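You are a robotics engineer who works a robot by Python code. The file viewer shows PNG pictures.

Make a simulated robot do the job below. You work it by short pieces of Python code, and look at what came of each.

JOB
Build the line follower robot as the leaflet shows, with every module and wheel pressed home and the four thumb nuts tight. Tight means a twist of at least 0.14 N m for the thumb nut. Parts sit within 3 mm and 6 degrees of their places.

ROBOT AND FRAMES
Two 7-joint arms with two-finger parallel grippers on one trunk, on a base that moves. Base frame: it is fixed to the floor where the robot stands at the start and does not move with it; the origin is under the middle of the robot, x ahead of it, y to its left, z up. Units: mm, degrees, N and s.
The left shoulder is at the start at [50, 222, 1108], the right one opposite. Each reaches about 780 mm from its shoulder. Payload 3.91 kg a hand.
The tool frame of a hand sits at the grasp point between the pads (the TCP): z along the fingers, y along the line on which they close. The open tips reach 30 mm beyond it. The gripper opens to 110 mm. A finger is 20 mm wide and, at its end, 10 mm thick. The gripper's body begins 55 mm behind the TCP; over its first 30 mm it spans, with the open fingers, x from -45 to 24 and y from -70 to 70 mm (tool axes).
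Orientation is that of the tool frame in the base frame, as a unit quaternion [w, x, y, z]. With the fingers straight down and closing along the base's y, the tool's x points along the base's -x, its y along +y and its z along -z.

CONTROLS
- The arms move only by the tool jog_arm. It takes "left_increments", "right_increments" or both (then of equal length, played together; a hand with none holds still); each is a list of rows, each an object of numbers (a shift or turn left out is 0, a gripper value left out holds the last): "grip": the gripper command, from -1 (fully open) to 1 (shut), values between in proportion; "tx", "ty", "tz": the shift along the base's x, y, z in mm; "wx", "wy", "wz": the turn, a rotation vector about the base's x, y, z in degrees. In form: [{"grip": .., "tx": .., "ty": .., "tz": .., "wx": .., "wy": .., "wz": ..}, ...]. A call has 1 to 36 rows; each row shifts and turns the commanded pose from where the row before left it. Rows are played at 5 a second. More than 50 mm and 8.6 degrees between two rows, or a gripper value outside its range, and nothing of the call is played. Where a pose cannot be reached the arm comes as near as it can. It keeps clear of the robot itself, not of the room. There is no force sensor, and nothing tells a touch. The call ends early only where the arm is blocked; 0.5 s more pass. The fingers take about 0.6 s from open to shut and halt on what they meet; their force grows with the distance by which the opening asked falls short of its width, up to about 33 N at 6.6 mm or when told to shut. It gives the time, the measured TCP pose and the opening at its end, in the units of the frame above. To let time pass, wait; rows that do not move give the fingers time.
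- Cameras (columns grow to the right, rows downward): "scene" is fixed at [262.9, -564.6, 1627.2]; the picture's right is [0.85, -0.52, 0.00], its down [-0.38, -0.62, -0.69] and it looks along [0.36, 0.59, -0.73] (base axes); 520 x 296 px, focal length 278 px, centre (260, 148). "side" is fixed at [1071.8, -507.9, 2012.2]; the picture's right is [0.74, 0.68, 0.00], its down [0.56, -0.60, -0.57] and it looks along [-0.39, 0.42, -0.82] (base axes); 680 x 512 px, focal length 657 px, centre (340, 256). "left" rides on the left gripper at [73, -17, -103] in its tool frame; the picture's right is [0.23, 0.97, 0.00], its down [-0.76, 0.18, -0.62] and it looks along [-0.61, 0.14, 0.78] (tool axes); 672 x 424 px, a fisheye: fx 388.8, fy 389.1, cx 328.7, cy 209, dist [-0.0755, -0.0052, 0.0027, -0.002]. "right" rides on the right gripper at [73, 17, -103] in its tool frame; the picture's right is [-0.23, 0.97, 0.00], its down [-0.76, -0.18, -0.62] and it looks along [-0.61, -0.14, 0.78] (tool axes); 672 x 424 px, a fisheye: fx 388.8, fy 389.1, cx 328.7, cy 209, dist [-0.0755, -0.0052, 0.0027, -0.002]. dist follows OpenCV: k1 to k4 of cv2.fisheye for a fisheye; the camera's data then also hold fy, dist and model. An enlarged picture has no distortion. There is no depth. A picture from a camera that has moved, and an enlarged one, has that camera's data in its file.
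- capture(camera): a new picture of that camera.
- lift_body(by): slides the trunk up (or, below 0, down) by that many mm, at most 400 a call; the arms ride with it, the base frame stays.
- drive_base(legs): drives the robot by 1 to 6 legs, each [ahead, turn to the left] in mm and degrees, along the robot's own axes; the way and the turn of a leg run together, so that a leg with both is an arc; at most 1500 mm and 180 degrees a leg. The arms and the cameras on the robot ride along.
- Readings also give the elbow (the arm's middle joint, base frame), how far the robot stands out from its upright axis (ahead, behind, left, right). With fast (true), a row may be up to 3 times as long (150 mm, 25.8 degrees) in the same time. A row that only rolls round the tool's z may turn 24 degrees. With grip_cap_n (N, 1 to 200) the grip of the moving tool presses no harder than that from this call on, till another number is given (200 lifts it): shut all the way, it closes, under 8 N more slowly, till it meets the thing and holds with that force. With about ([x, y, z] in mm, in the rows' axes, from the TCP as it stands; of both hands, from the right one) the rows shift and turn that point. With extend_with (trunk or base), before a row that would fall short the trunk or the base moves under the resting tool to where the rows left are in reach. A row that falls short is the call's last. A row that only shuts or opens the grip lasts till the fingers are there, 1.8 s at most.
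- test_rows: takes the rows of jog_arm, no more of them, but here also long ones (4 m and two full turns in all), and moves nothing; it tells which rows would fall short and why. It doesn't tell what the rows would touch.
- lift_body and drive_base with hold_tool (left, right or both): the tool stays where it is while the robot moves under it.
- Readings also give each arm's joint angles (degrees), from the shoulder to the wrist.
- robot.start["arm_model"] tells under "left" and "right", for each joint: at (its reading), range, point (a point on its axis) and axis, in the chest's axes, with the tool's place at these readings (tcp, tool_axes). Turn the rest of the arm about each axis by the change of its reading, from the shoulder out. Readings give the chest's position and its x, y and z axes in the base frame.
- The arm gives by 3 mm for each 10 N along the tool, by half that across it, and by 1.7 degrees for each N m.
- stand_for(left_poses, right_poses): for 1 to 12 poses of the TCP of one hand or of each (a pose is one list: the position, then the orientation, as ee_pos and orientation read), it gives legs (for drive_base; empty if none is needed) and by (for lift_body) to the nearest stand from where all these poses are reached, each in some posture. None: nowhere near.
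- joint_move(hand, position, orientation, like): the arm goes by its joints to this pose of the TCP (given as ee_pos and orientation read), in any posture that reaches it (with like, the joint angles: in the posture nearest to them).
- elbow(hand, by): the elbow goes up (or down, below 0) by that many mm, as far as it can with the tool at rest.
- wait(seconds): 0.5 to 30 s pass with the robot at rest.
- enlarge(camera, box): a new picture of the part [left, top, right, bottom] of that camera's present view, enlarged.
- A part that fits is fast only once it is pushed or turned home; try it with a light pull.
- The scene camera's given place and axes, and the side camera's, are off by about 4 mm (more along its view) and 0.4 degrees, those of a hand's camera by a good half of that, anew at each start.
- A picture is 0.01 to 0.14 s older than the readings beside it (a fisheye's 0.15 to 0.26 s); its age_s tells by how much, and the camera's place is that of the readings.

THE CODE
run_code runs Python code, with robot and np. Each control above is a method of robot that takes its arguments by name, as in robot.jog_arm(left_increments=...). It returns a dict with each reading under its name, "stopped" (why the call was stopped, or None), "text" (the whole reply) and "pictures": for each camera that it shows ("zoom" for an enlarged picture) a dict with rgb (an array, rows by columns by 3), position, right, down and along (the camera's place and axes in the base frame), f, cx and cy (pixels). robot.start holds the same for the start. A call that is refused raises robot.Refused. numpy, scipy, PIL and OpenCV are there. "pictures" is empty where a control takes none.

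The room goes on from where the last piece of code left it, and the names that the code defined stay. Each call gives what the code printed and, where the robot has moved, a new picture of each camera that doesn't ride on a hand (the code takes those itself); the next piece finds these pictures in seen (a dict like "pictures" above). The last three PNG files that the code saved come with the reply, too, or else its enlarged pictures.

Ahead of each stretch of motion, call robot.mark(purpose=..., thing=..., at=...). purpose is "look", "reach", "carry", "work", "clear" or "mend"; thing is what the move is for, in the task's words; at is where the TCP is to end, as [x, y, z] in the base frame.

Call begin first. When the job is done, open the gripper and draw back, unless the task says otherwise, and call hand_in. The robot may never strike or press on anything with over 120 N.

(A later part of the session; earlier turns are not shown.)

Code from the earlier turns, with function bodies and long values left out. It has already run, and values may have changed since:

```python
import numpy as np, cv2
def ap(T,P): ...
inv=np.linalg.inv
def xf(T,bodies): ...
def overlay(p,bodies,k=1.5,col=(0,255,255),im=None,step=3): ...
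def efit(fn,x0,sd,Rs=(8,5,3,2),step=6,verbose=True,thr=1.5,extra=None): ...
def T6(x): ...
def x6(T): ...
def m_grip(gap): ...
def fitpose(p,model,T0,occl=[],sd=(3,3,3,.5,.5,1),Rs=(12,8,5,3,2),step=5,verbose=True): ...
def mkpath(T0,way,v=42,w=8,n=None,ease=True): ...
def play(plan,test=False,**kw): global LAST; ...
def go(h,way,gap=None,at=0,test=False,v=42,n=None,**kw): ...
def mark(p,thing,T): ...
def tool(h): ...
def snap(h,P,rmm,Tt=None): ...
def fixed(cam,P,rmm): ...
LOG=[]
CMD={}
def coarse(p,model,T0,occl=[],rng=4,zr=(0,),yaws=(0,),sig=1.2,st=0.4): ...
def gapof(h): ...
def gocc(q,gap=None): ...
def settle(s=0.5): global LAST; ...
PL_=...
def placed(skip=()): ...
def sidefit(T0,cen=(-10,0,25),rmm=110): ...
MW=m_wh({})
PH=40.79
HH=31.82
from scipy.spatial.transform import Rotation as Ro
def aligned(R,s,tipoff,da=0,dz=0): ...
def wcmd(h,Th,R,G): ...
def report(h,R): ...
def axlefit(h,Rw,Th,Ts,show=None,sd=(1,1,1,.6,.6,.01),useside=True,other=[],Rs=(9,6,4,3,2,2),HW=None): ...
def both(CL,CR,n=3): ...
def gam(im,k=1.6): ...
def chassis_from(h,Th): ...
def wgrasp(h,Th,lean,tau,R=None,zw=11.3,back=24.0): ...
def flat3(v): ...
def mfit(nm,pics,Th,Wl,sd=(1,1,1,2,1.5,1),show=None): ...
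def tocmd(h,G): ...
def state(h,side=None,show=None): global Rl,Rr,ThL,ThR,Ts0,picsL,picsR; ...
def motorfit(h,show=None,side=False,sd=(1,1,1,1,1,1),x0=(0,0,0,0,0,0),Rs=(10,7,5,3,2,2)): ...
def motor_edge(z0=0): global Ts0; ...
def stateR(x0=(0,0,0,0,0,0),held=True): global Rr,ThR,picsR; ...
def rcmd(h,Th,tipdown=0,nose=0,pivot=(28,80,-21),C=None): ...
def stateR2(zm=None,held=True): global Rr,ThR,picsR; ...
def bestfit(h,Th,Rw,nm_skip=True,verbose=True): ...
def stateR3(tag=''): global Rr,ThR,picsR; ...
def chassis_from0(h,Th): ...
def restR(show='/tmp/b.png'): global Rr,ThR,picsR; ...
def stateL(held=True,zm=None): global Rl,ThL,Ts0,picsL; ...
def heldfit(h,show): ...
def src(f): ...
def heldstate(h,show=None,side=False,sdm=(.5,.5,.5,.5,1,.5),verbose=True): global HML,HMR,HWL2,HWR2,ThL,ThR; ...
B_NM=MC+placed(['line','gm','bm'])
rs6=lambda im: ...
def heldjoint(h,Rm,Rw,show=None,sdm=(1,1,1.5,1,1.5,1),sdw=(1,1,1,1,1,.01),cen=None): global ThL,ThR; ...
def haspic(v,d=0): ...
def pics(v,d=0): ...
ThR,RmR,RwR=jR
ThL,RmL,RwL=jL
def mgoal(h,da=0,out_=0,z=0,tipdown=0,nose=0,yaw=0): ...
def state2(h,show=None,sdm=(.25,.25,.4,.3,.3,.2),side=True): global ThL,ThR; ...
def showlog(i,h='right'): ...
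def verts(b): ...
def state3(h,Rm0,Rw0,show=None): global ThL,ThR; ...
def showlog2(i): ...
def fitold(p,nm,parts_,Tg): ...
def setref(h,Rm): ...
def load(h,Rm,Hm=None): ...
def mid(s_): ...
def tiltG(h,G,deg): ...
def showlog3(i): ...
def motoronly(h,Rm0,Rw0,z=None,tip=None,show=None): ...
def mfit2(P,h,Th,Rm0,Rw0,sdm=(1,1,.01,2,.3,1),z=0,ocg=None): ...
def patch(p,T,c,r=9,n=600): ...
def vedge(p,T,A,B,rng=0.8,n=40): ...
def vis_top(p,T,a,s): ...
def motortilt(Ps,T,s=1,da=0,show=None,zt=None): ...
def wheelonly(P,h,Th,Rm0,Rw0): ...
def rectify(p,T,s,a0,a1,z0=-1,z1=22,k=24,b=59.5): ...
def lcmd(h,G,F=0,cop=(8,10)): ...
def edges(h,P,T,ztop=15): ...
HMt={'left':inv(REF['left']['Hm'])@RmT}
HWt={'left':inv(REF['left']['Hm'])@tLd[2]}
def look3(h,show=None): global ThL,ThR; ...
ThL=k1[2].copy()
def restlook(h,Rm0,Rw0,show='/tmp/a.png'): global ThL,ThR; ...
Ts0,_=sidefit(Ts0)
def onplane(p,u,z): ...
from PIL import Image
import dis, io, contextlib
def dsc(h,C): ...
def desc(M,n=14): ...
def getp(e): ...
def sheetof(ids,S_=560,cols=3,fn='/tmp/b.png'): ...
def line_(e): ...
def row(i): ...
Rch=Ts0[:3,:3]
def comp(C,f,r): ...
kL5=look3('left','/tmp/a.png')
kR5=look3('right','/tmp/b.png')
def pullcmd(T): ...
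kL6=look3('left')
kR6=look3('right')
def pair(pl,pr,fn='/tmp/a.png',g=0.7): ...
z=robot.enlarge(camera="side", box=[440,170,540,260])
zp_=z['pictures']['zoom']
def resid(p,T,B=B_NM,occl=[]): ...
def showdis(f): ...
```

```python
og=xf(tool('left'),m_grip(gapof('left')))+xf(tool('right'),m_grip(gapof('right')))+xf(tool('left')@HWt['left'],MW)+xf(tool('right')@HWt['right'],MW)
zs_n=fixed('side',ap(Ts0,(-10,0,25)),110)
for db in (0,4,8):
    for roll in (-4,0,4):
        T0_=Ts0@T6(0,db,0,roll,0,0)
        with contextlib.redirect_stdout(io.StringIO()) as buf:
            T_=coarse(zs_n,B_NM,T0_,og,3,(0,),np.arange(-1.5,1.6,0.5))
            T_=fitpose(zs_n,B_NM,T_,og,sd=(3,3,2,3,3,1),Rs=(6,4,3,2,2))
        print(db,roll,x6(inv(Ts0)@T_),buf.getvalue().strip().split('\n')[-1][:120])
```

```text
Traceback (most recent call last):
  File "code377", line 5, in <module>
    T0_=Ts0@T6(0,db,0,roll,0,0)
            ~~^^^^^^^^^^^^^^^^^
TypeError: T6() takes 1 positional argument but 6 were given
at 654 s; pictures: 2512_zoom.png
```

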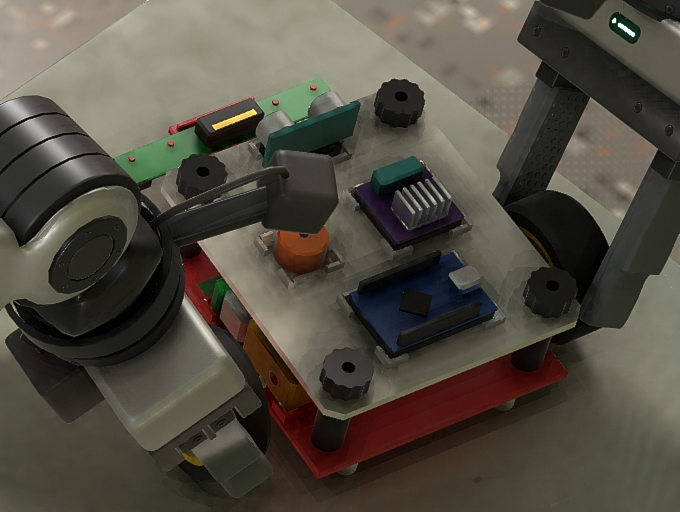

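```python
res_=[]
for db in (2,7):
    for roll in (-5,-2,2):
        T0_=Ts0@T6([0,db,0,roll,0,0])
        with contextlib.redirect_stdout(io.StringIO()) as buf:
            T_=coarse(zs_n,B_NM,T0_,og,4,(0,),np.arange(-1.5,1.6,0.5))
            T_=fitpose(zs_n,B_NM,T_,og,sd=(3,3,2,3,3,1),Rs=(8,6,4,3,2,2))
        print(db,roll,x6(inv(Ts0)@T_),buf.getvalue().strip().split('\n')[-1][:120]); res_.append(T_)
```

```text
2 -5 [ 0.3   6.15  0.16 -0.03 -0.05  0.1 ] fit [(2636, 2862, 0.37)] sd [0.4  0.46 0.6  0.09 0.06 0.05]
2 -2 [ 0.2   6.26 -0.01 -0.01 -0.05  0.1 ] fit [(2638, 2854, 0.37)] sd [0.4  0.42 0.62 0.09 0.06 0.05]
2 2 [ 0.21  6.27  0.    0.   -0.05  0.09] fit [(2626, 2860, 0.37)] sd [0.41 0.36 0.65 0.08 0.06 0.05]
7 -5 [ 0.31  6.15  0.17 -0.03 -0.05  0.1 ] fit [(2646, 2868, 0.36)] sd [0.4  0.46 0.6  0.08 0.06 0.05]
7 -2 [ 0.26  6.22  0.08 -0.   -0.06  0.09] fit [(2633, 2858, 0.37)] sd [0.4  0.42 0.62 0.09 0.06 0.05]
7 2 [ 0.14  6.34 -0.12  0.01 -0.05  0.09] fit [(2647, 2871, 0.37)] sd [0.41 0.37 0.64 0.09 0.06 0.05]
at 654 s; pictures: none, as the robot has not moved
```

```python
Dsh=T6([0.25,6.2,0,0,0,0.1])
Ts0=Ts0@Dsh
ThL=kL5[2]@Dsh; ThR=kR5[2]@Dsh
kL7=look3('left','/tmp/a.png'); print(x6(ThL))
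kR7=look3('right','/tmp/b.png'); print(x6(ThR))
showdis(axlefit); showdis(report); showdis(wcmd); showdis(aligned); showdis(tocmd)
```

```text
left rigid : da 0.20 out 0.36 z -0.42 | tipdown 2.44 nose 0.51 yaw -0.10
left fitted: da 0.05 out 0.40 z -0.42 | tipdown 2.44 nose 0.51 yaw 0.05
left tip: da -0.48 off face -8.58 dz 2.12 | hub off face 0.38 | yaw -0.98 pitch -2.92
   TCP [21.6  91.54 34.12] cmd-TCP z 839.35
   edges: rear 37.92 front -23.76 lower -0.94 -> middle 7.03 out(5mm) 0.14 lean out -0.03 nose -0.49
[687.39 385.67 839.89   0.33  -0.08 -22.34]
right rigid : da -0.80 out 14.05 z 1.77 | tipdown 2.24 nose 0.35 yaw 0.19
right fitted: da -0.71 out 13.55 z 1.74 | tipdown 2.25 nose 0.34 yaw -1.55
right tip: da -0.75 off face 4.96 dz 2.27 | hub off face 13.91 | yaw -0.25 pitch -2.81
   TCP [  27.65 -107.46   34.45] cmd-TCP z 840.72
   edges: rear 38.71 front -23.38 lower 1.60 -> middle 8.31 out(5mm) 0.52 lean out 5.13 nose -12.01
[687.19 387.78 840.     0.29  -0.07 -22.32]
axlefit : h 'left' 1 -1 =>s;
 tool + NULL h () =>Tt;
 Th Rw @ =>W;
 snap + NULL h ap + NULL W (0, 0, 28) () 55 Tt () =>z1;
 snap + NULL h ap + NULL Th 28 s 64 * 12 () 20 Tt () =>z2;
 snap + NULL h ap + NULL Th 5 s 45 * 30 () 75 Tt () =>z3;
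 useside fixed + NULL 'side' ap + NULL Ts 15 s 45 * 20 () 80 () None =>zs;
 gocc + NULL z1 () =>oc;
 grips + NULL () =>og;
 Rw Th Ts oc og other useside z1 z2 z3 zs <code object fn at 0x7f518e079430, file  =>fn;
 efit + NULL fn np .zeros + NULL|self 18 () list + NULL sd () (1.5, 1.5, 1.5, 0.4, 0.4, 0.5) + (1, 1, 0.3, 0.2, 0.2, 0.4) + Rs 4 ('Rs', 'step') () =>x;
 Rw T6 + NULL x None 6 () @ =>R;
 report + NULL () Th T6 + NULL x 6 12 () @ =>Tn;
 print + NULL '   chassis' x6 + NULL Tn () 'wheel in tool' ap + NULL inv + NULL Tt () Tn @ R @ (0, 0, 12) () 'wheel z %.2f' ap + NULL Tn R @ (0, 0, 12) () 2 % () show fn x () =>V;
 out + NULL np .hstack + NULL|self V None 2 =>p;
 =>B;
 np .array + NULL|self Image .fromarray + NULL|self overlay + NULL p B 1.5 ('k',) () () .resize + NULL|self (760, 760) () () =>B;
 =>p;
 () show () R Tn Ts T6 + NULL x 12 18 () @ z1 z2 z3 zs =>B;
 =>p;

report : h 'left' 1 -1 =>s;
 ap + NULL R 0 0 PH () =>tip;
 ap + NULL R 0 0 HH () =>hub;
 print + NULL h 'tip: da %.2f off face %.2f dz %.2f | hu tip 0 28 - 1 * 59.5 - tip 2 10.8 - 1 * 59.5 - np .degrees + NULL|self R (0, 2) () np .degrees + NULL|self R (2, 2) () % ()
wcmd : tool + NULL h () G @ inv + NULL R () @ inv + NULL Th () @ Tt @ =>Tn;
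 CMD h .copy + NULL|self () =>C;
 C None 3 3 Tn None 3 3 Tt None 3 3 - += Tn None 3 None 3 Tt None 3 None 3 .T @ C None 3 None 3 @ C None 3 None 3 C
aligned : R None 3 2 =>z;
 np .array + NULL|self 0 s 0.0 () =>t;
 np .cross + NULL|self () =>ax;
 Ro .from_rotvec ax () .as_matrix + NULL|self () =>Q;
 np .eye + NULL|self 4 () R None 3 None 3 @ G None 3 None 3 np .array + NULL|self 28 da + s 59.5 tipoff + * 10.8 dz + () G None 3 2 PH * - G None 3 3 G
tocmd : tool + NULL h () =>Tt;
 CMD h .copy + NULL|self () None 3 3 G None 3 3 Tt None 3 3 - += G None 3 None 3 Tt None 3 None 3 .T @ C None 3 None 3 @ C None 3 None 3 C
at 654 s; pictures: a.png, b.png
```

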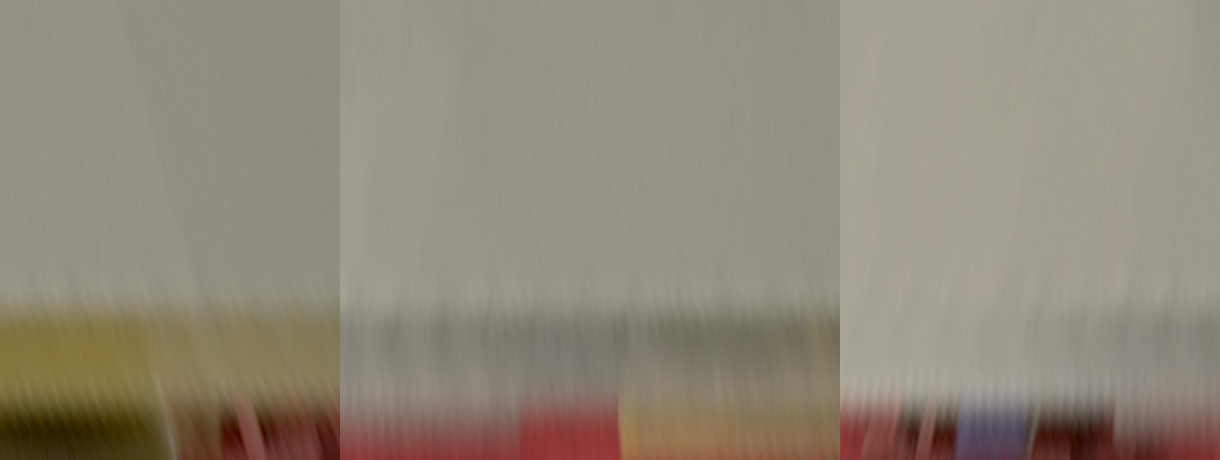

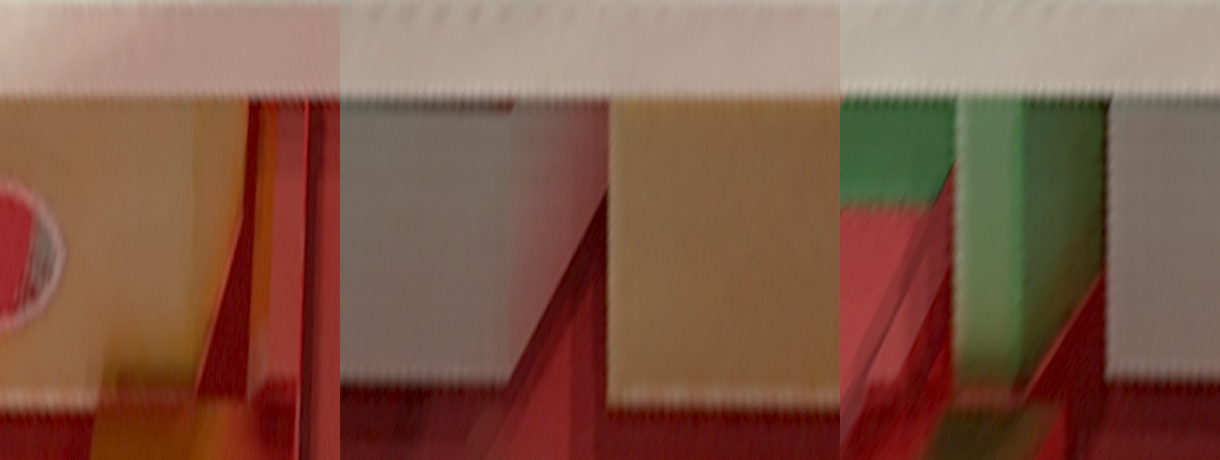

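```python
print(PH,HH,[(np.asarray(m)[:,2].min().round(1),np.asarray(m)[:,2].max().round(1),np.hypot(*np.asarray(m)[:,:2].T).max().round(1)) for m in MW if isinstance(m,np.ndarray)])
for k,(T_,M_) in PL_.items():
    P_=np.vstack([ap(T_,np.asarray(m)) for m in M_ if isinstance(m,np.ndarray)])
    print(k,P_.min(0).round(1),P_.max(0).round(1))
def wgoal(h,Rw,a,tipb,z,tipdown,yaw=0):
    s=1 if h=='left' else -1
    t=np.array([np.sin(np.radians(yaw)),-s*np.cos(np.radians(tipdown)),-np.sin(np.radians(tipdown))]); t/=np.linalg.norm(t)
    ax=np.cross(Rw[:3,2],t); n=np.linalg.norm(ax)
    Q=Ro.from_rotvec(ax/n*np.arcsin(n) if n>1e-9 else ax).as_matrix()
    G=np.eye(4); G[:3,:3]=Q@Rw[:3,:3]; G[:3,3]=np.array([a,s*tipb,z])-G[:3,2]*PH
    return G
RwR=inv(ThR)@tool('right')@HWt['right']; report('right',RwR)
RwL=inv(ThL)@tool('left')@HWt['left']; report('left',RwL)
G_=wgoal('right',RwR,36,53.5,41,4)
Q_=G_@inv(HWt['right'])
hp_=np.vstack([np.asarray(m) for m in m_grip(63.3)])
for m in m_grip(63.3):
    p_=ap(Q_,np.asarray(m)); print(p_.min(0).round(0),p_.max(0).round(0))
print('cam R',ap(Q_,(73,17,-103)).round(0),'cam L',ap(inv(ThL)@tool('left'),(73,-17,-103)).round(0))
```

```text
40.79 31.82 [(np.float64(0.0), np.float64(23.7), np.float64(32.4)), (np.float64(21.7), np.float64(31.8), np.float64(6.0)), (np.float64(31.7), np.float64(40.8), np.float64(2.7))]
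gm [-24.1 -59.6   0.1] [ 40.  -40.4  22.2]
bm [-24.1  40.4   0. ] [40.  59.5 22.2]
batt [-34.1 -18.3  -0.1] [33.9 18.7 19.1]
line [-116.3  -54.9    0. ] [-98.   55.1  11.8]
strap [ -8.5 -22.6   0.5] [ 8.2 22.4 22.8]
spFL [-65.3 -56.8   0. ] [-51.5 -43.   35.1]
spFR [-64.9  43.1   0. ] [-51.1  56.9  35.1]
spRL [ 51.1 -56.9   0. ] [ 64.9 -43.1  35.1]
spRR [51.1 43.1  0. ] [64.9 56.9 35.1]
deck [-73.  -63.4  34.5] [71.2 62.8 42.6]
Traceback (most recent call last):
  File "code380", line 3, in <module>
    P_=np.vstack([ap(T_,np.asarray(m)) for m in M_ if isinstance(m,np.ndarray)])
ValueError: need at least one array to concatenate
at 654 s; pictures: none, as the robot has not moved
```

```python
for k,(T_,M_) in PL_.items():
    L_=[ap(T_,np.asarray(m)) for m in M_ if isinstance(m,np.ndarray)]
    if L_ and k in('drv','ctl','buz','us'):
        P_=np.vstack(L_); print(k,P_.min(0).round(1),P_.max(0).round(1))
    elif not L_: print(k,T_[:3,3].round(1))
print([ (ap(PL_['deck'][0],np.asarray(m)).min(0).round(1),ap(PL_['deck'][0],np.asarray(m)).max(0).round(1)) for m in PL_['deck'][1] if isinstance(m,np.ndarray)][:3])
print([ (np.asarray(m).min(0).round(1),np.asarray(m).max(0).round(1)) for m in PL_['gm'][1] if isinstance(m,np.ndarray)])
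def wgoal(h,Rw,a,tipb,z,tipdown,yaw=0):
    s=1 if h=='left' else -1
    t=np.array([np.sin(np.radians(yaw)),-s*np.cos(np.radians(tipdown)),-np.sin(np.radians(tipdown))]); t/=np.linalg.norm(t)
    ax=np.cross(Rw[:3,2],t); n=np.linalg.norm(ax)
    Q=Ro.from_rotvec(ax/n*np.arcsin(n) if n>1e-9 else ax).as_matrix()
    G=np.eye(4); G[:3,:3]=Q@Rw[:3,:3]; G[:3,3]=np.array([a,s*tipb,z])-G[:3,2]*PH
    return G
RwR=inv(ThR)@tool('right')@HWt['right']; report('right',RwR)
RwL=inv(ThL)@tool('left')@HWt['left']; report('left',RwL)
G_=wgoal('right',RwR,36,55.5,41,4)
Q_=G_@inv(HWt['right'])
for m in m_grip(63.3):
    p_=ap(Q_,np.asarray(m)); print(p_.min(0).round(0),p_.max(0).round(0))
print('cam R',ap(Q_,(73,17,-103)).round(0),'cam L',ap(inv(ThL)@tool('left'),(73,-17,-103)).round(0))
```

```text
nRL [ 58.  -50.   38.6]
nFR [-58.   50.   38.6]
nRR [58.  50.  38.6]
nFL [-58.  -50.   38.6]
drv [-26.    6.7  38.8] [ 8.1 40.8 58.4]
ctl [ 22.  -26.3  38.8] [56.3 25.9 53.7]
buz [-19.8 -41.2  39. ] [  2.1 -19.4  52.6]
us [-66.  -22.7  38.6] [-48.   22.1  66.6]
[(array([-73. , -63.4,  34.5]), array([71.2, 62.8, 38.6])), (array([-52.6,  16.1,  38.6]), array([-45. ,  18.6,  42.6])), (array([-47.5,   8.7,  38.6]), array([-45. ,  16.1,  42.6]))]
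[(array([-6. , -9.5,  0. ]), array([32. ,  9.5, 22.1])), (array([-26.5,  -9.5,   0.5]), array([-5.5,  9.5, 19.5])), (array([-32. ,  -9.5,   0. ]), array([-26. ,   9.5,  19.2]))]
right tip: da -0.67 off face 4.78 dz 2.51 | hub off face 13.74 | yaw -0.21 pitch -2.60
left tip: da 0.14 off face -8.69 dz 0.06 | hub off face 0.27 | yaw 0.08 pitch -2.55
Traceback (most recent call last):
  File "code381", line 20, in <module>
    p_=ap(Q_,np.asarray(m)); print(p_.min(0).round(0),p_.max(0).round(0))
  File "code16", line 4, in ap
    def ap(T,P): return np.asarray(P,float)@T[:3,:3].T+T[:3,3]
                        ~~~~~~~~~~^^^^^^^^^
TypeError: float() argument must be a string or a real number, not 'Occ'
at 654 s; pictures: none, as the robot has not moved
```

```python
showdis(go); showdis(mkpath)
def wto(h,G):   # unloaded command that puts the held wheel at G (chassis frame), from the present pose
    Th=ThL if h=='left' else ThR
    return tocmd(h,Th@G@inv(HWt[h]))
G1_=wgoal('right',RwR,38,68,36,4); G2_=wgoal('right',RwR,39,65,44,4); G3_=wgoal('right',RwR,39,55.6,43.3,4)
wayR=[wto('right',g) for g in (G1_,G2_,G3_)]
GLm=mgoal('left',0.05,0.35,-0.4,0.6,0.3,-0.1)
CL2=comp(tocmd('left',ThL@GLm@inv(HMt['left'])),[0,0,-1.5],[-13,-42,-32])
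dsc('left',CL2)
pr_=list(mkpath(CMD['right'],wayR[:1],n=3))+[wayR[1]]+list(mkpath(wayR[1],wayR[2:],n=2))
mark("mend","car: steady it with the right wheel's stub",wayR[-1])
play({'left':(list(mkpath(CMD['left'],[CL2],n=len(pr_))),{}),'right':(pr_,{})}); settle()
def wlook(h,show=None,pt=None):
    """chassis and held wheel, from this hand's camera"""
    global ThL,ThR
    s=1 if h=='left' else -1
    Tt=tool(h); Th=ThL if s>0 else ThR; W=Tt@HWt[h]
    P=[snap(h,ap(W,(0,0,28)),55,Tt),snap(h,ap(W,(0,0,34)),18,Tt),snap(h,ap(Th,(5,s*35,35)),78,Tt)]
    oc=gocc(P[0])
    Th=coarse(P[2],B_NM,Th,oc+xf(W,MW),3,(-1,0,1))
    fn=lambda x:[(p,xf(Th@T6(x[:6]),B_NM)+xf(W@T6(x[6:12]),MW)+oc) for p in P]
    x=efit(fn,np.zeros(12),(2,2,2,0.4,0.4,0.6)+(0.5,0.5,0.5,0.5,0.5,0.01),Rs=(10,7,5,3,2,2),step=4,verbose=False)
    Th=Th@T6(x[:6])
    if s>0: ThL=Th
    else: ThR=Th
    Hm=inv(Th)@Tt; Rr_=Hm@HWt[h]; Rf=inv(Th)@W@T6(x[6:12])
    for nm,R_ in (('rigid',Rr_),('fit  ',Rf)):
        print(h,nm,'tip',ap(R_,(0,0,PH)).round(2),'tipdown %.2f yaw %.2f'%(-np.degrees(R_[2,2]),np.degrees(R_[0,2])))
    print('   TCP',Hm[:3,3].round(2),'cmd-TCP z %.2f'%(CMD[h][2,3]-Hm[2,3]),'chassis',x6(Th))
    if show:
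        V=fn(x); Image.fromarray(np.hstack([gam(V[0][0]['rgb'],1.5),gam(V[1][0]['rgb'],1.5)])).save(show)
    return Rr_,Rf,P,Th
w1=wlook('right','/tmp/a.png')
kL8=look3('left','/tmp/b.png')
zs_n=fixed('side',ap(Ts0,(25,-50,30)),60); Image.fromarray(zs_n['rgb']).save('/tmp/s.png')
```

```text
go : mkpath + NULL CMD h n ('v', 'n') () =>Ts;
 play + NULL gap None at 0 min + NULL at len + NULL Ts () 1 - () len + NULL Ts () at + gap 'test' test kw ()
mkpath : T0 list + NULL way () + =>Ts;
 np .array + NULL|self Ts None 3 3 =>T;
 () =>P;
 zip + NULL Ts None -1 Ts 1 None () rvec + NULL B None 3 None 3 A None 3 None 3 .T @ () =>W;
 =>A;
 =>B;
 np .ones + NULL|self len + NULL way () () v * =>v;
 np .array + NULL|self range + NULL len + NULL way () () =>i;
 max + NULL np .linalg .norm + NULL|self P i 1 + P i - () / np .linalg .norm + NULL|self () w / 0.05 () =>i;
 () =>d;
 np .r_ 0 np .cumsum + NULL|self d () =>s;
 len + NULL way () 1 PchipInterpolator + NULL s P () P s <code object <lambda> at 0x7f5190812c30, =>sp;
 n max + NULL 1 int + NULL np .ceil + NULL|self s -1 ease s -1 1.2 1.5 0 + () () () =>N;
 np .ones + NULL|self N () =>wt;
 ease N 3 0.55 wt 0 0.45 wt -1 ease N 8 0.4 wt 0 0.8 wt 1 0.75 wt -2 0.35 wt -1 np .cumsum + NULL|self wt () wt .sum + NULL|self () / s -1 * =>ts;
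 =>o;
 ts =>t;
 min + NULL np .searchsorted + NULL|self s t 1e-09 - () 1 - len + NULL way () 1 - () =>i;
 max + NULL i 0 () =>i;
 np .eye + NULL|self 4 () min + NULL t s -1 () () T None 3 3 rv + NULL t s i - * / () None 3 None 3 @ T None 3 None 3 o .append + NULL|self T () T0 o + =>A;
 max + NULL <code object <genexpr> at 0x7f5190b5d920 zip + NULL A None -1 A 1 None () () () 49.5 max + NULL <code object <genexpr> at 0x7f5190b06430 zip + NULL A None -1 A 1 None () () () 8.5 o N 1 += =>N;
 =>T;
 =>B;
 =>A;
 =>i;

left shift [ 0.03  0.98 -1.76] turn [-1.73  0.18 -0.01]
 t=655.4 left cmd [741.85 465.44 871.72] psi 66.6 off [-0.5 -0.8  2.1] [-0.  -0.   0.4] gap 63.6 J [  86   13 -100   42  -52   70 -111]
 t=655.4 right cmd [685.58 280.27 906.26] psi -112.9 off [-0.5 -0.1 -1.5] [-0.  -0.2  0.6] gap 63.2 J [ 84  46 -90 104 -97  60   6]
right rigid tip [ 38.57 -57.67  42.34] tipdown 3.81 yaw -0.09
right fit   tip [ 38.56 -57.92  42.58] tipdown 4.00 yaw -0.12
   TCP [  38.88 -100.39   64.38] cmd-TCP z 841.88 chassis [686.98 388.2  840.5    0.28  -0.14 -22.12]
left rigid : da -0.35 out 0.16 z -0.57 | tipdown 0.89 nose 0.28 yaw -0.29
left fitted: da -0.47 out 0.28 z -0.53 | tipdown 0.82 nose 0.30 yaw -0.53
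left tip: da -1.19 off face -8.88 dz 2.81 | hub off face 0.08 | yaw -1.70 pitch 0.10
   TCP [21.34 92.21 32.78] cmd-TCP z 838.94
   edges: rear 38.04 front -23.88 lower 0.19 -> middle 7.01 out(5mm) 0.26 lean out 0.23 nose 0.11
at 656 s; pictures: scene, side, a.png, b.png, s.png
```

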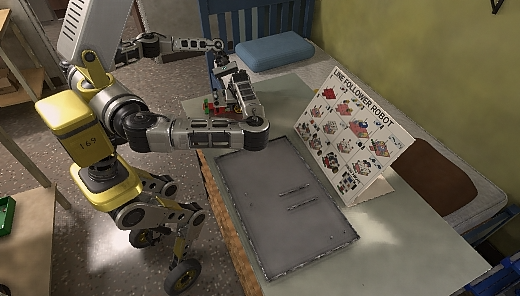

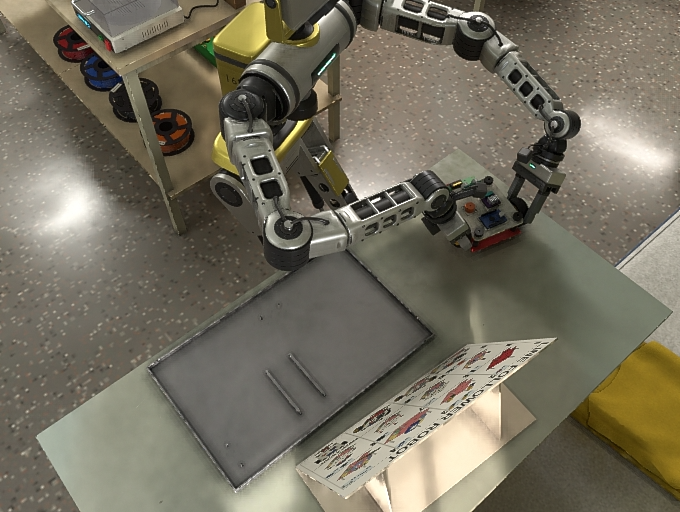

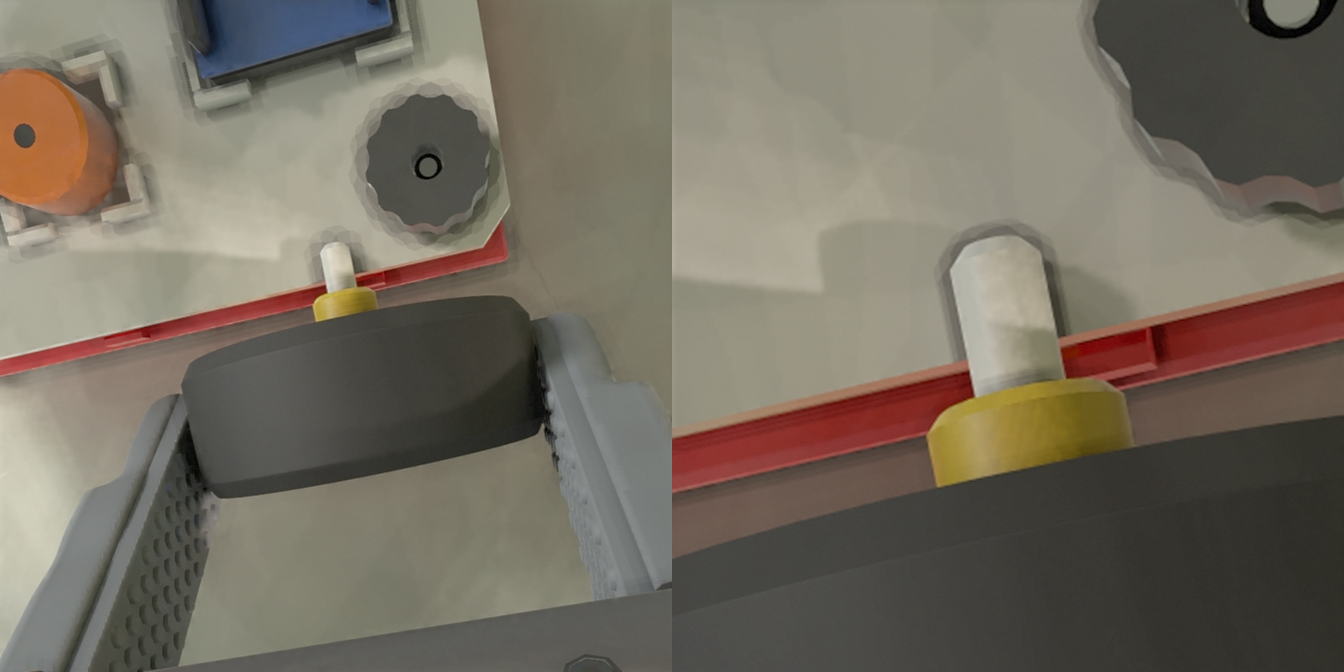

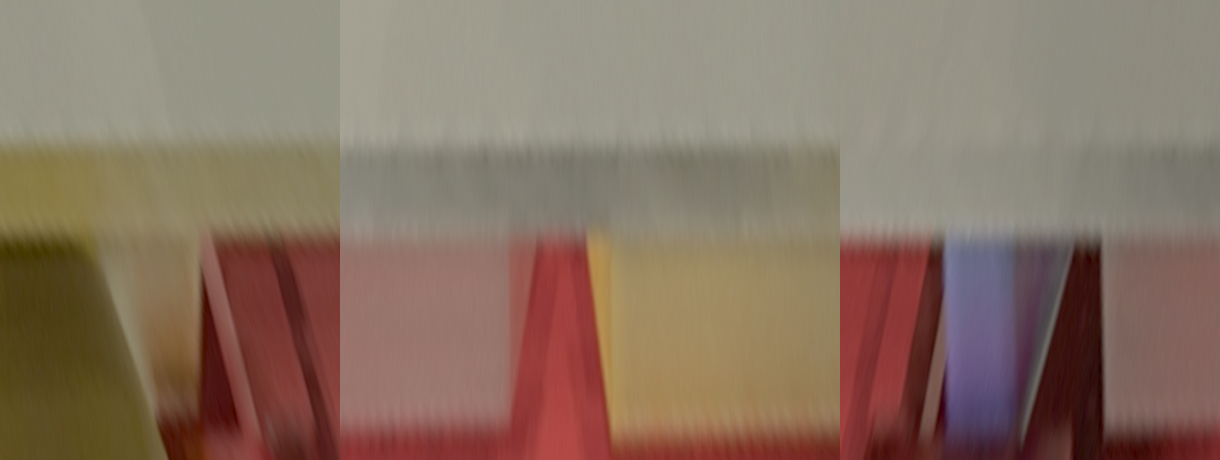

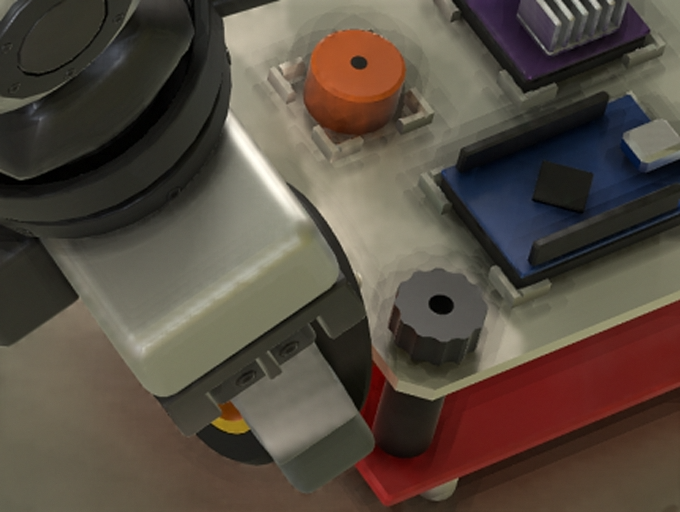

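```python
Gd=wgoal('right',w1[0],39,55.9,41.2,4)
C0R=wto('right',Gd)
Ch=wto('right',wgoal('right',w1[0],39,55.9,42.2,4))
CRd=comp(C0R,[0,0,-20],[0,41.5,-25]); dsc('right',CRd)
mark("mend","car: steady it with the right wheel's stub",CRd)
play({'right':([Ch]+list(mkpath(Ch,[CRd],n=3)),{})}); settle()
w2=wlook('right','/tmp/a.png')
kL9=look3('left','/tmp/b.png')
```

```text
right shift [ 0.36  3.03 -6.39] turn [-1.6   0.   -0.09]
 t=657.0 right cmd [687.08 282.97 899.88] psi -113.0 off [-1.9  0.2  3.9] [ 0.6 -0.7  0.6] gap 63.2 J [ 87  45 -92 104 -96  60   7]
right rigid tip [ 38.97 -54.98  41.83] tipdown 4.61 yaw 0.23
right fit   tip [ 38.95 -55.23  42.1 ] tipdown 4.80 yaw 0.20
   TCP [ 38.92 -97.39  64.48] cmd-TCP z 835.40 chassis [686.56 388.78 840.48   0.34  -0.18 -22.03]
left rigid : da -0.39 out -0.10 z -0.56 | tipdown 0.97 nose 0.39 yaw -0.37
left fitted: da -0.53 out 0.02 z -0.53 | tipdown 0.91 nose 0.39 yaw -0.62
left tip: da -0.96 off face -8.86 dz 1.98 | hub off face 0.11 | yaw -1.04 pitch -0.52
   TCP [21.29 91.88 32.88] cmd-TCP z 838.84
   edges: rear 37.49 front -23.51 lower 2.37 -> middle 7.00 out(5mm) -0.03 lean out -0.28 nose 0.36
at 657 s; pictures: scene, side, a.png, b.png
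```

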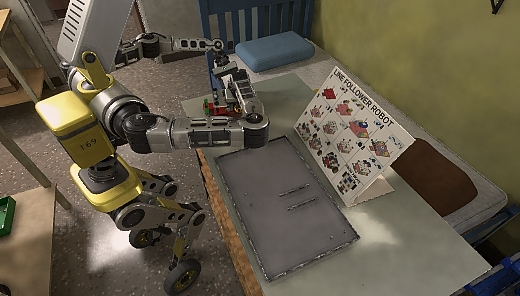

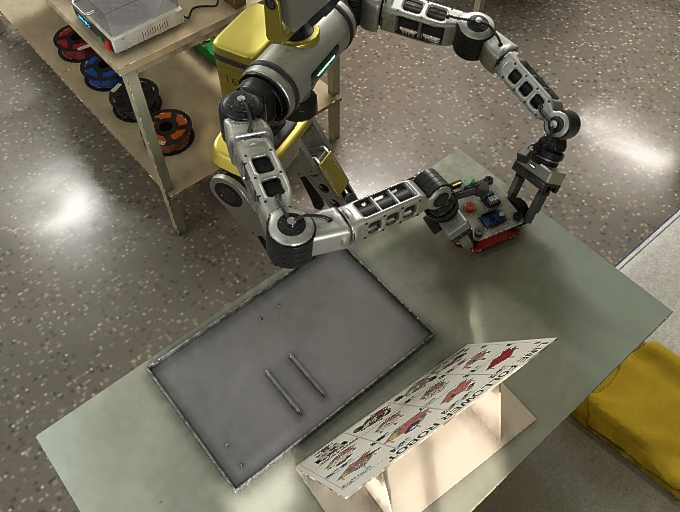

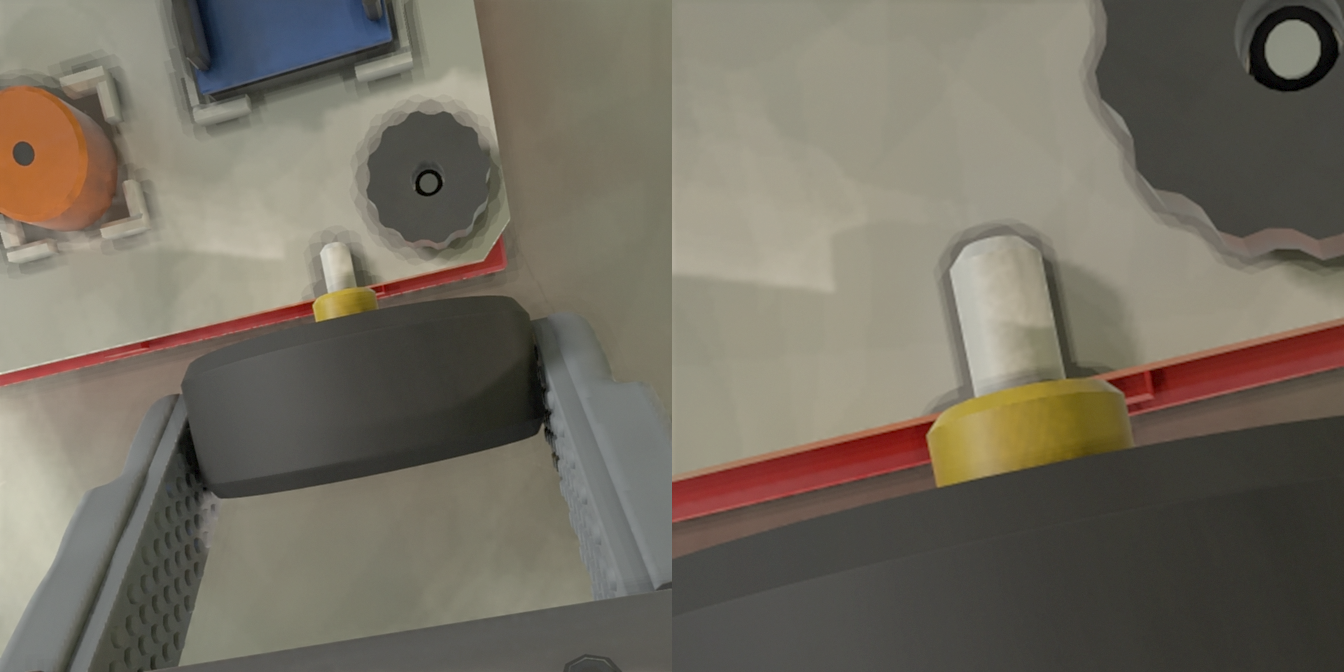

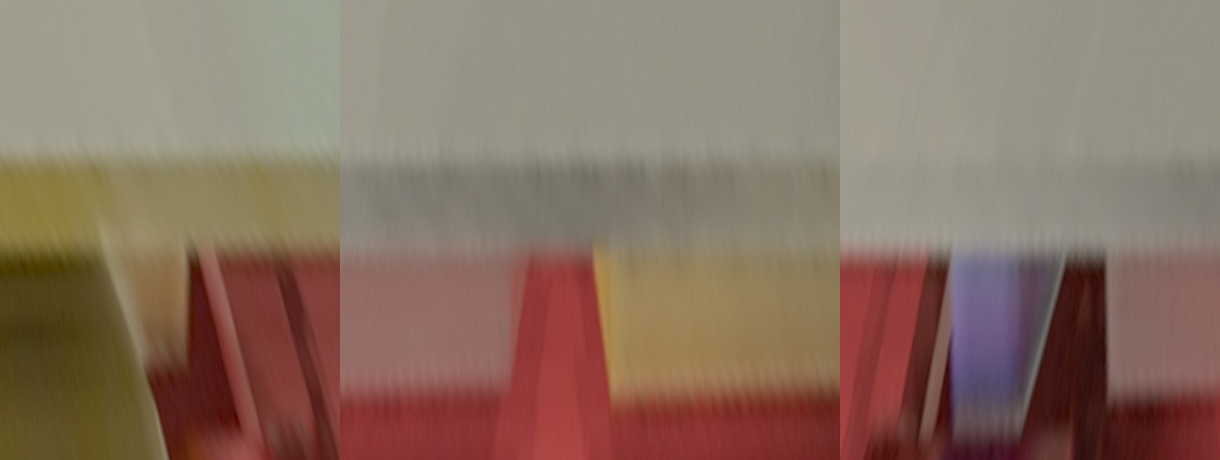

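```python
CLp=comp(CMD['left'],[0,34,0],[0,59.4-92.5,3.5-32.6]); CLp[2,3]-=0.3
CRp=comp(CMD['right'],[0,-8,0],[0,41.5,-25])
mark("mend","left wheel: pull off its motor",CLp)
both(CLp,CRp,2)
w3=wlook('right','/tmp/a.png')
ThL_save=ThL.copy()
w4=wlook('left','/tmp/b.png')
```

```text
t=658.2 left cmd [743.67 471.47 873.49] psi 66.1 off [0.7 0.5 1.1] [-0.2  0.1  0. ] gap 63.6 J [  86   13 -100   42  -53   70 -112]
 t=658.2 right cmd [686.54 281.65 900.34] psi -113.1 off [-1.3  2.   3.6] [ 0.6 -0.8  0.6] gap 63.2 J [ 87  45 -92 104 -96  60   6]
right rigid tip [ 39.02 -54.85  41.8 ] tipdown 5.12 yaw 0.04
right fit   tip [ 39.   -55.1   42.07] tipdown 5.28 yaw 0.01
   TCP [ 39.15 -97.06  64.82] cmd-TCP z 835.52 chassis [686.7  388.92 839.85   0.52  -0.26 -22.19]
left rigid tip [27.46 57.77  9.87] tipdown 2.40 yaw -0.42
left fit   tip [27.28 58.25 10.94] tipdown 2.01 yaw -0.48
   TCP [21.42 98.62 33.05] cmd-TCP z 840.44 chassis [687.46 387.74 839.74   0.67  -0.25 -22.12]
at 659 s; pictures: scene, side, a.png, b.png
```

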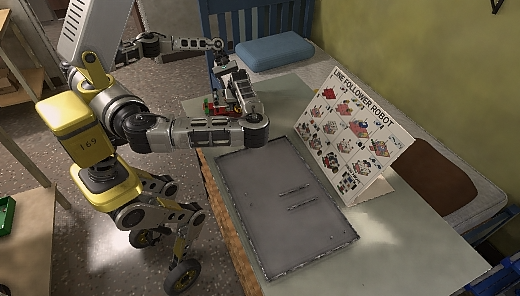

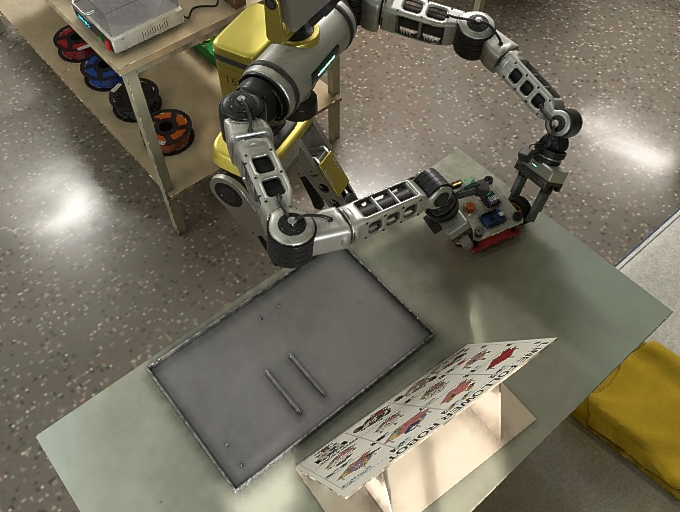

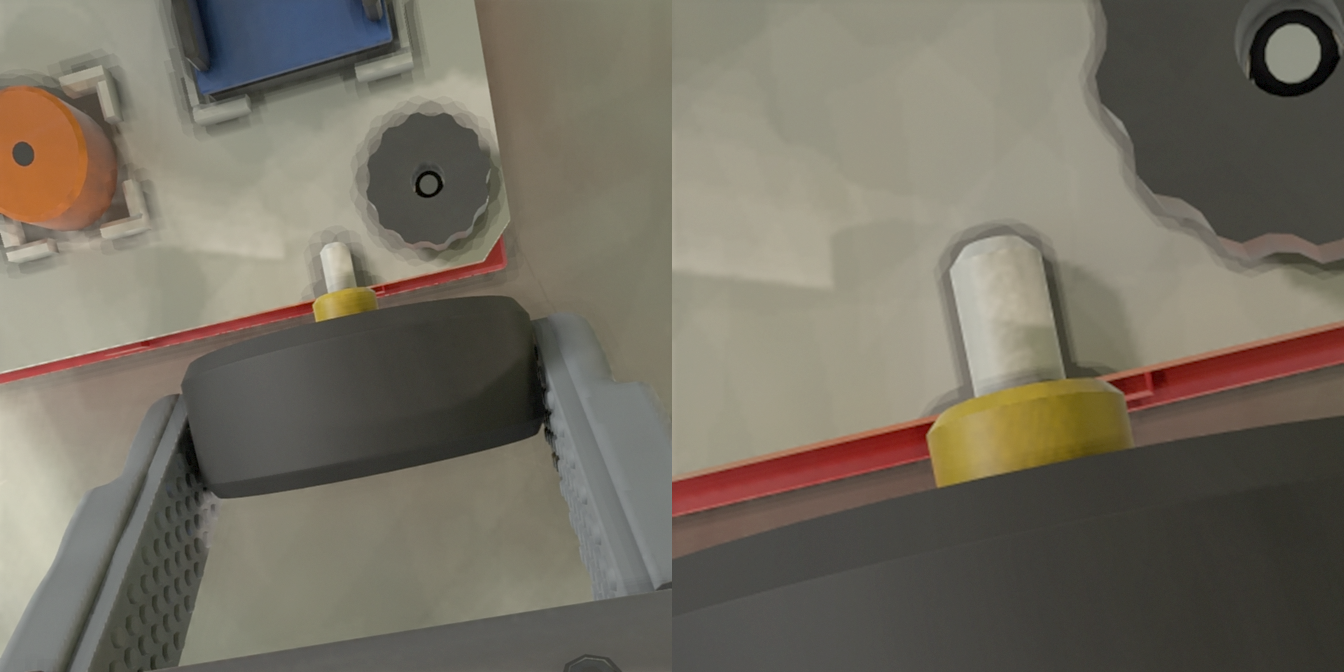

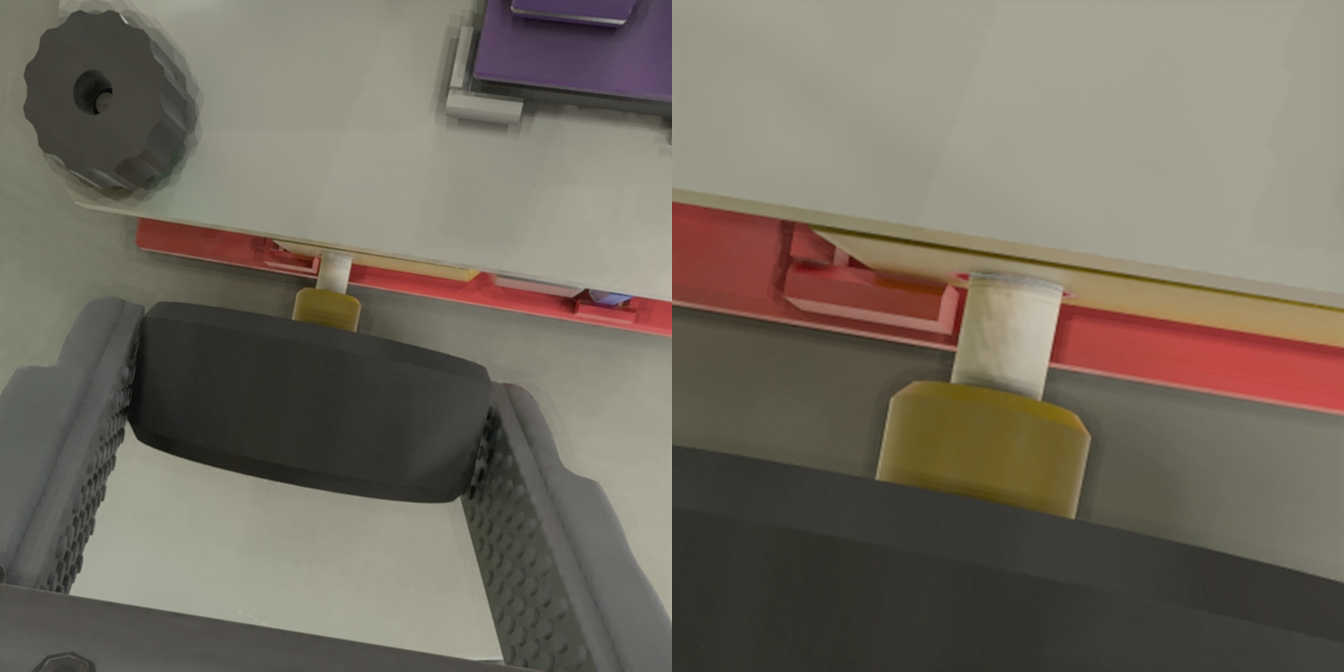

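```python
HWt['left']=inv(tool('left'))@w4[3]@w4[1]     # the wheel as it lies in the left hand now
RwL=w4[1]; RwR=w2[0]
# free-air map from chassis-frame tool pose to command, from the last unloaded poses
FREE={}
def setfree(h,C,Hm): FREE[h]=(C.copy(),Hm.copy())
def fcmd(h,Q):
    C,Hm=FREE[h]; D=C.copy()
    D[:3,3]=C[:3,3]+Rch@(Q[:3,3]-Hm[:3,3]); D[:3,:3]=Rch@Q[:3,:3]@Hm[:3,:3].T@Rch.T@C[:3,:3]
    return D
def fw(h,G): return fcmd(h,G@inv(HWt[h]))
setfree('right',LOG[-3][0]['right'],w1[0]@inv(HWt['right']))
setfree('left',CMD['left'],inv(w4[3])@tool('left'))
print(FREE['right'][0][:3,3])
PR=[fw('right',wgoal('right',RwR,*g)) for g in [(39,56.5,42.2,4),(39,60,44,4),(36,68,42,4),(9.5,67,27.2,3.5)]]
PLf=[fw('left',wgoal('left',RwL,*g)) for g in [(27.3,63.5,11.2,2),(25,66.5,14,2.3),(9.5,67,27.2,3.5)]]
pr_=list(mkpath(CMD['right'],PR[:1],n=2))+[PR[1],PR[2]]+list(mkpath(PR[2],PR[3:],n=4))
pl_=[CMD['left']]*2+[PLf[0],PLf[1]]+list(mkpath(PLf[1],PLf[2:],n=4))
mark("mend","motors: bring the stubs to their tops",PR[-1])
play({'left':(pl_,{}),'right':(pr_,{})}); settle()
w5=wlook('right','/tmp/a.png'); w6=wlook('left','/tmp/b.png')
zs_n=fixed('side',ap(Ts0,(15,-50,15)),50); Image.fromarray(zs_n['rgb']).save('/tmp/s.png')
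```

```text
[685.58 280.27 906.26]
 t=660.8 left cmd [729.88 485.89 890.68] psi 66.1 off [ 1.1 -0.2  0.4] [-0.  -0.1  0.1] gap 63.6 J [  91   19 -104   52  -52   68 -108]
 t=660.8 right cmd [655.06 282.71 890.65] psi -113.0 off [ 1.1 -0.3 -0.4] [-0.2 -0.3  0.5] gap 63.2 J [  85   47  -93  112 -102   58   13]
right rigid tip [ 10.21 -67.04  28.05] tipdown 3.63 yaw 0.12
right fit   tip [ 10.2  -67.29  28.34] tipdown 3.76 yaw 0.09
   TCP [  10.21 -109.84   49.96] cmd-TCP z 840.69 chassis [687.89 388.82 840.99   0.32  -0.06 -21.92]
left rigid tip [10.39 66.79 27.52] tipdown 3.93 yaw -0.07
left fit   tip [10.25 66.76 28.48] tipdown 3.11 yaw -0.08
   TCP [  4.11 106.35  50.94] cmd-TCP z 839.74 chassis [687.24 388.24 839.4    0.36  -0.1  -22.17]
at 661 s; pictures: scene, side, a.png, b.png, s.png
```

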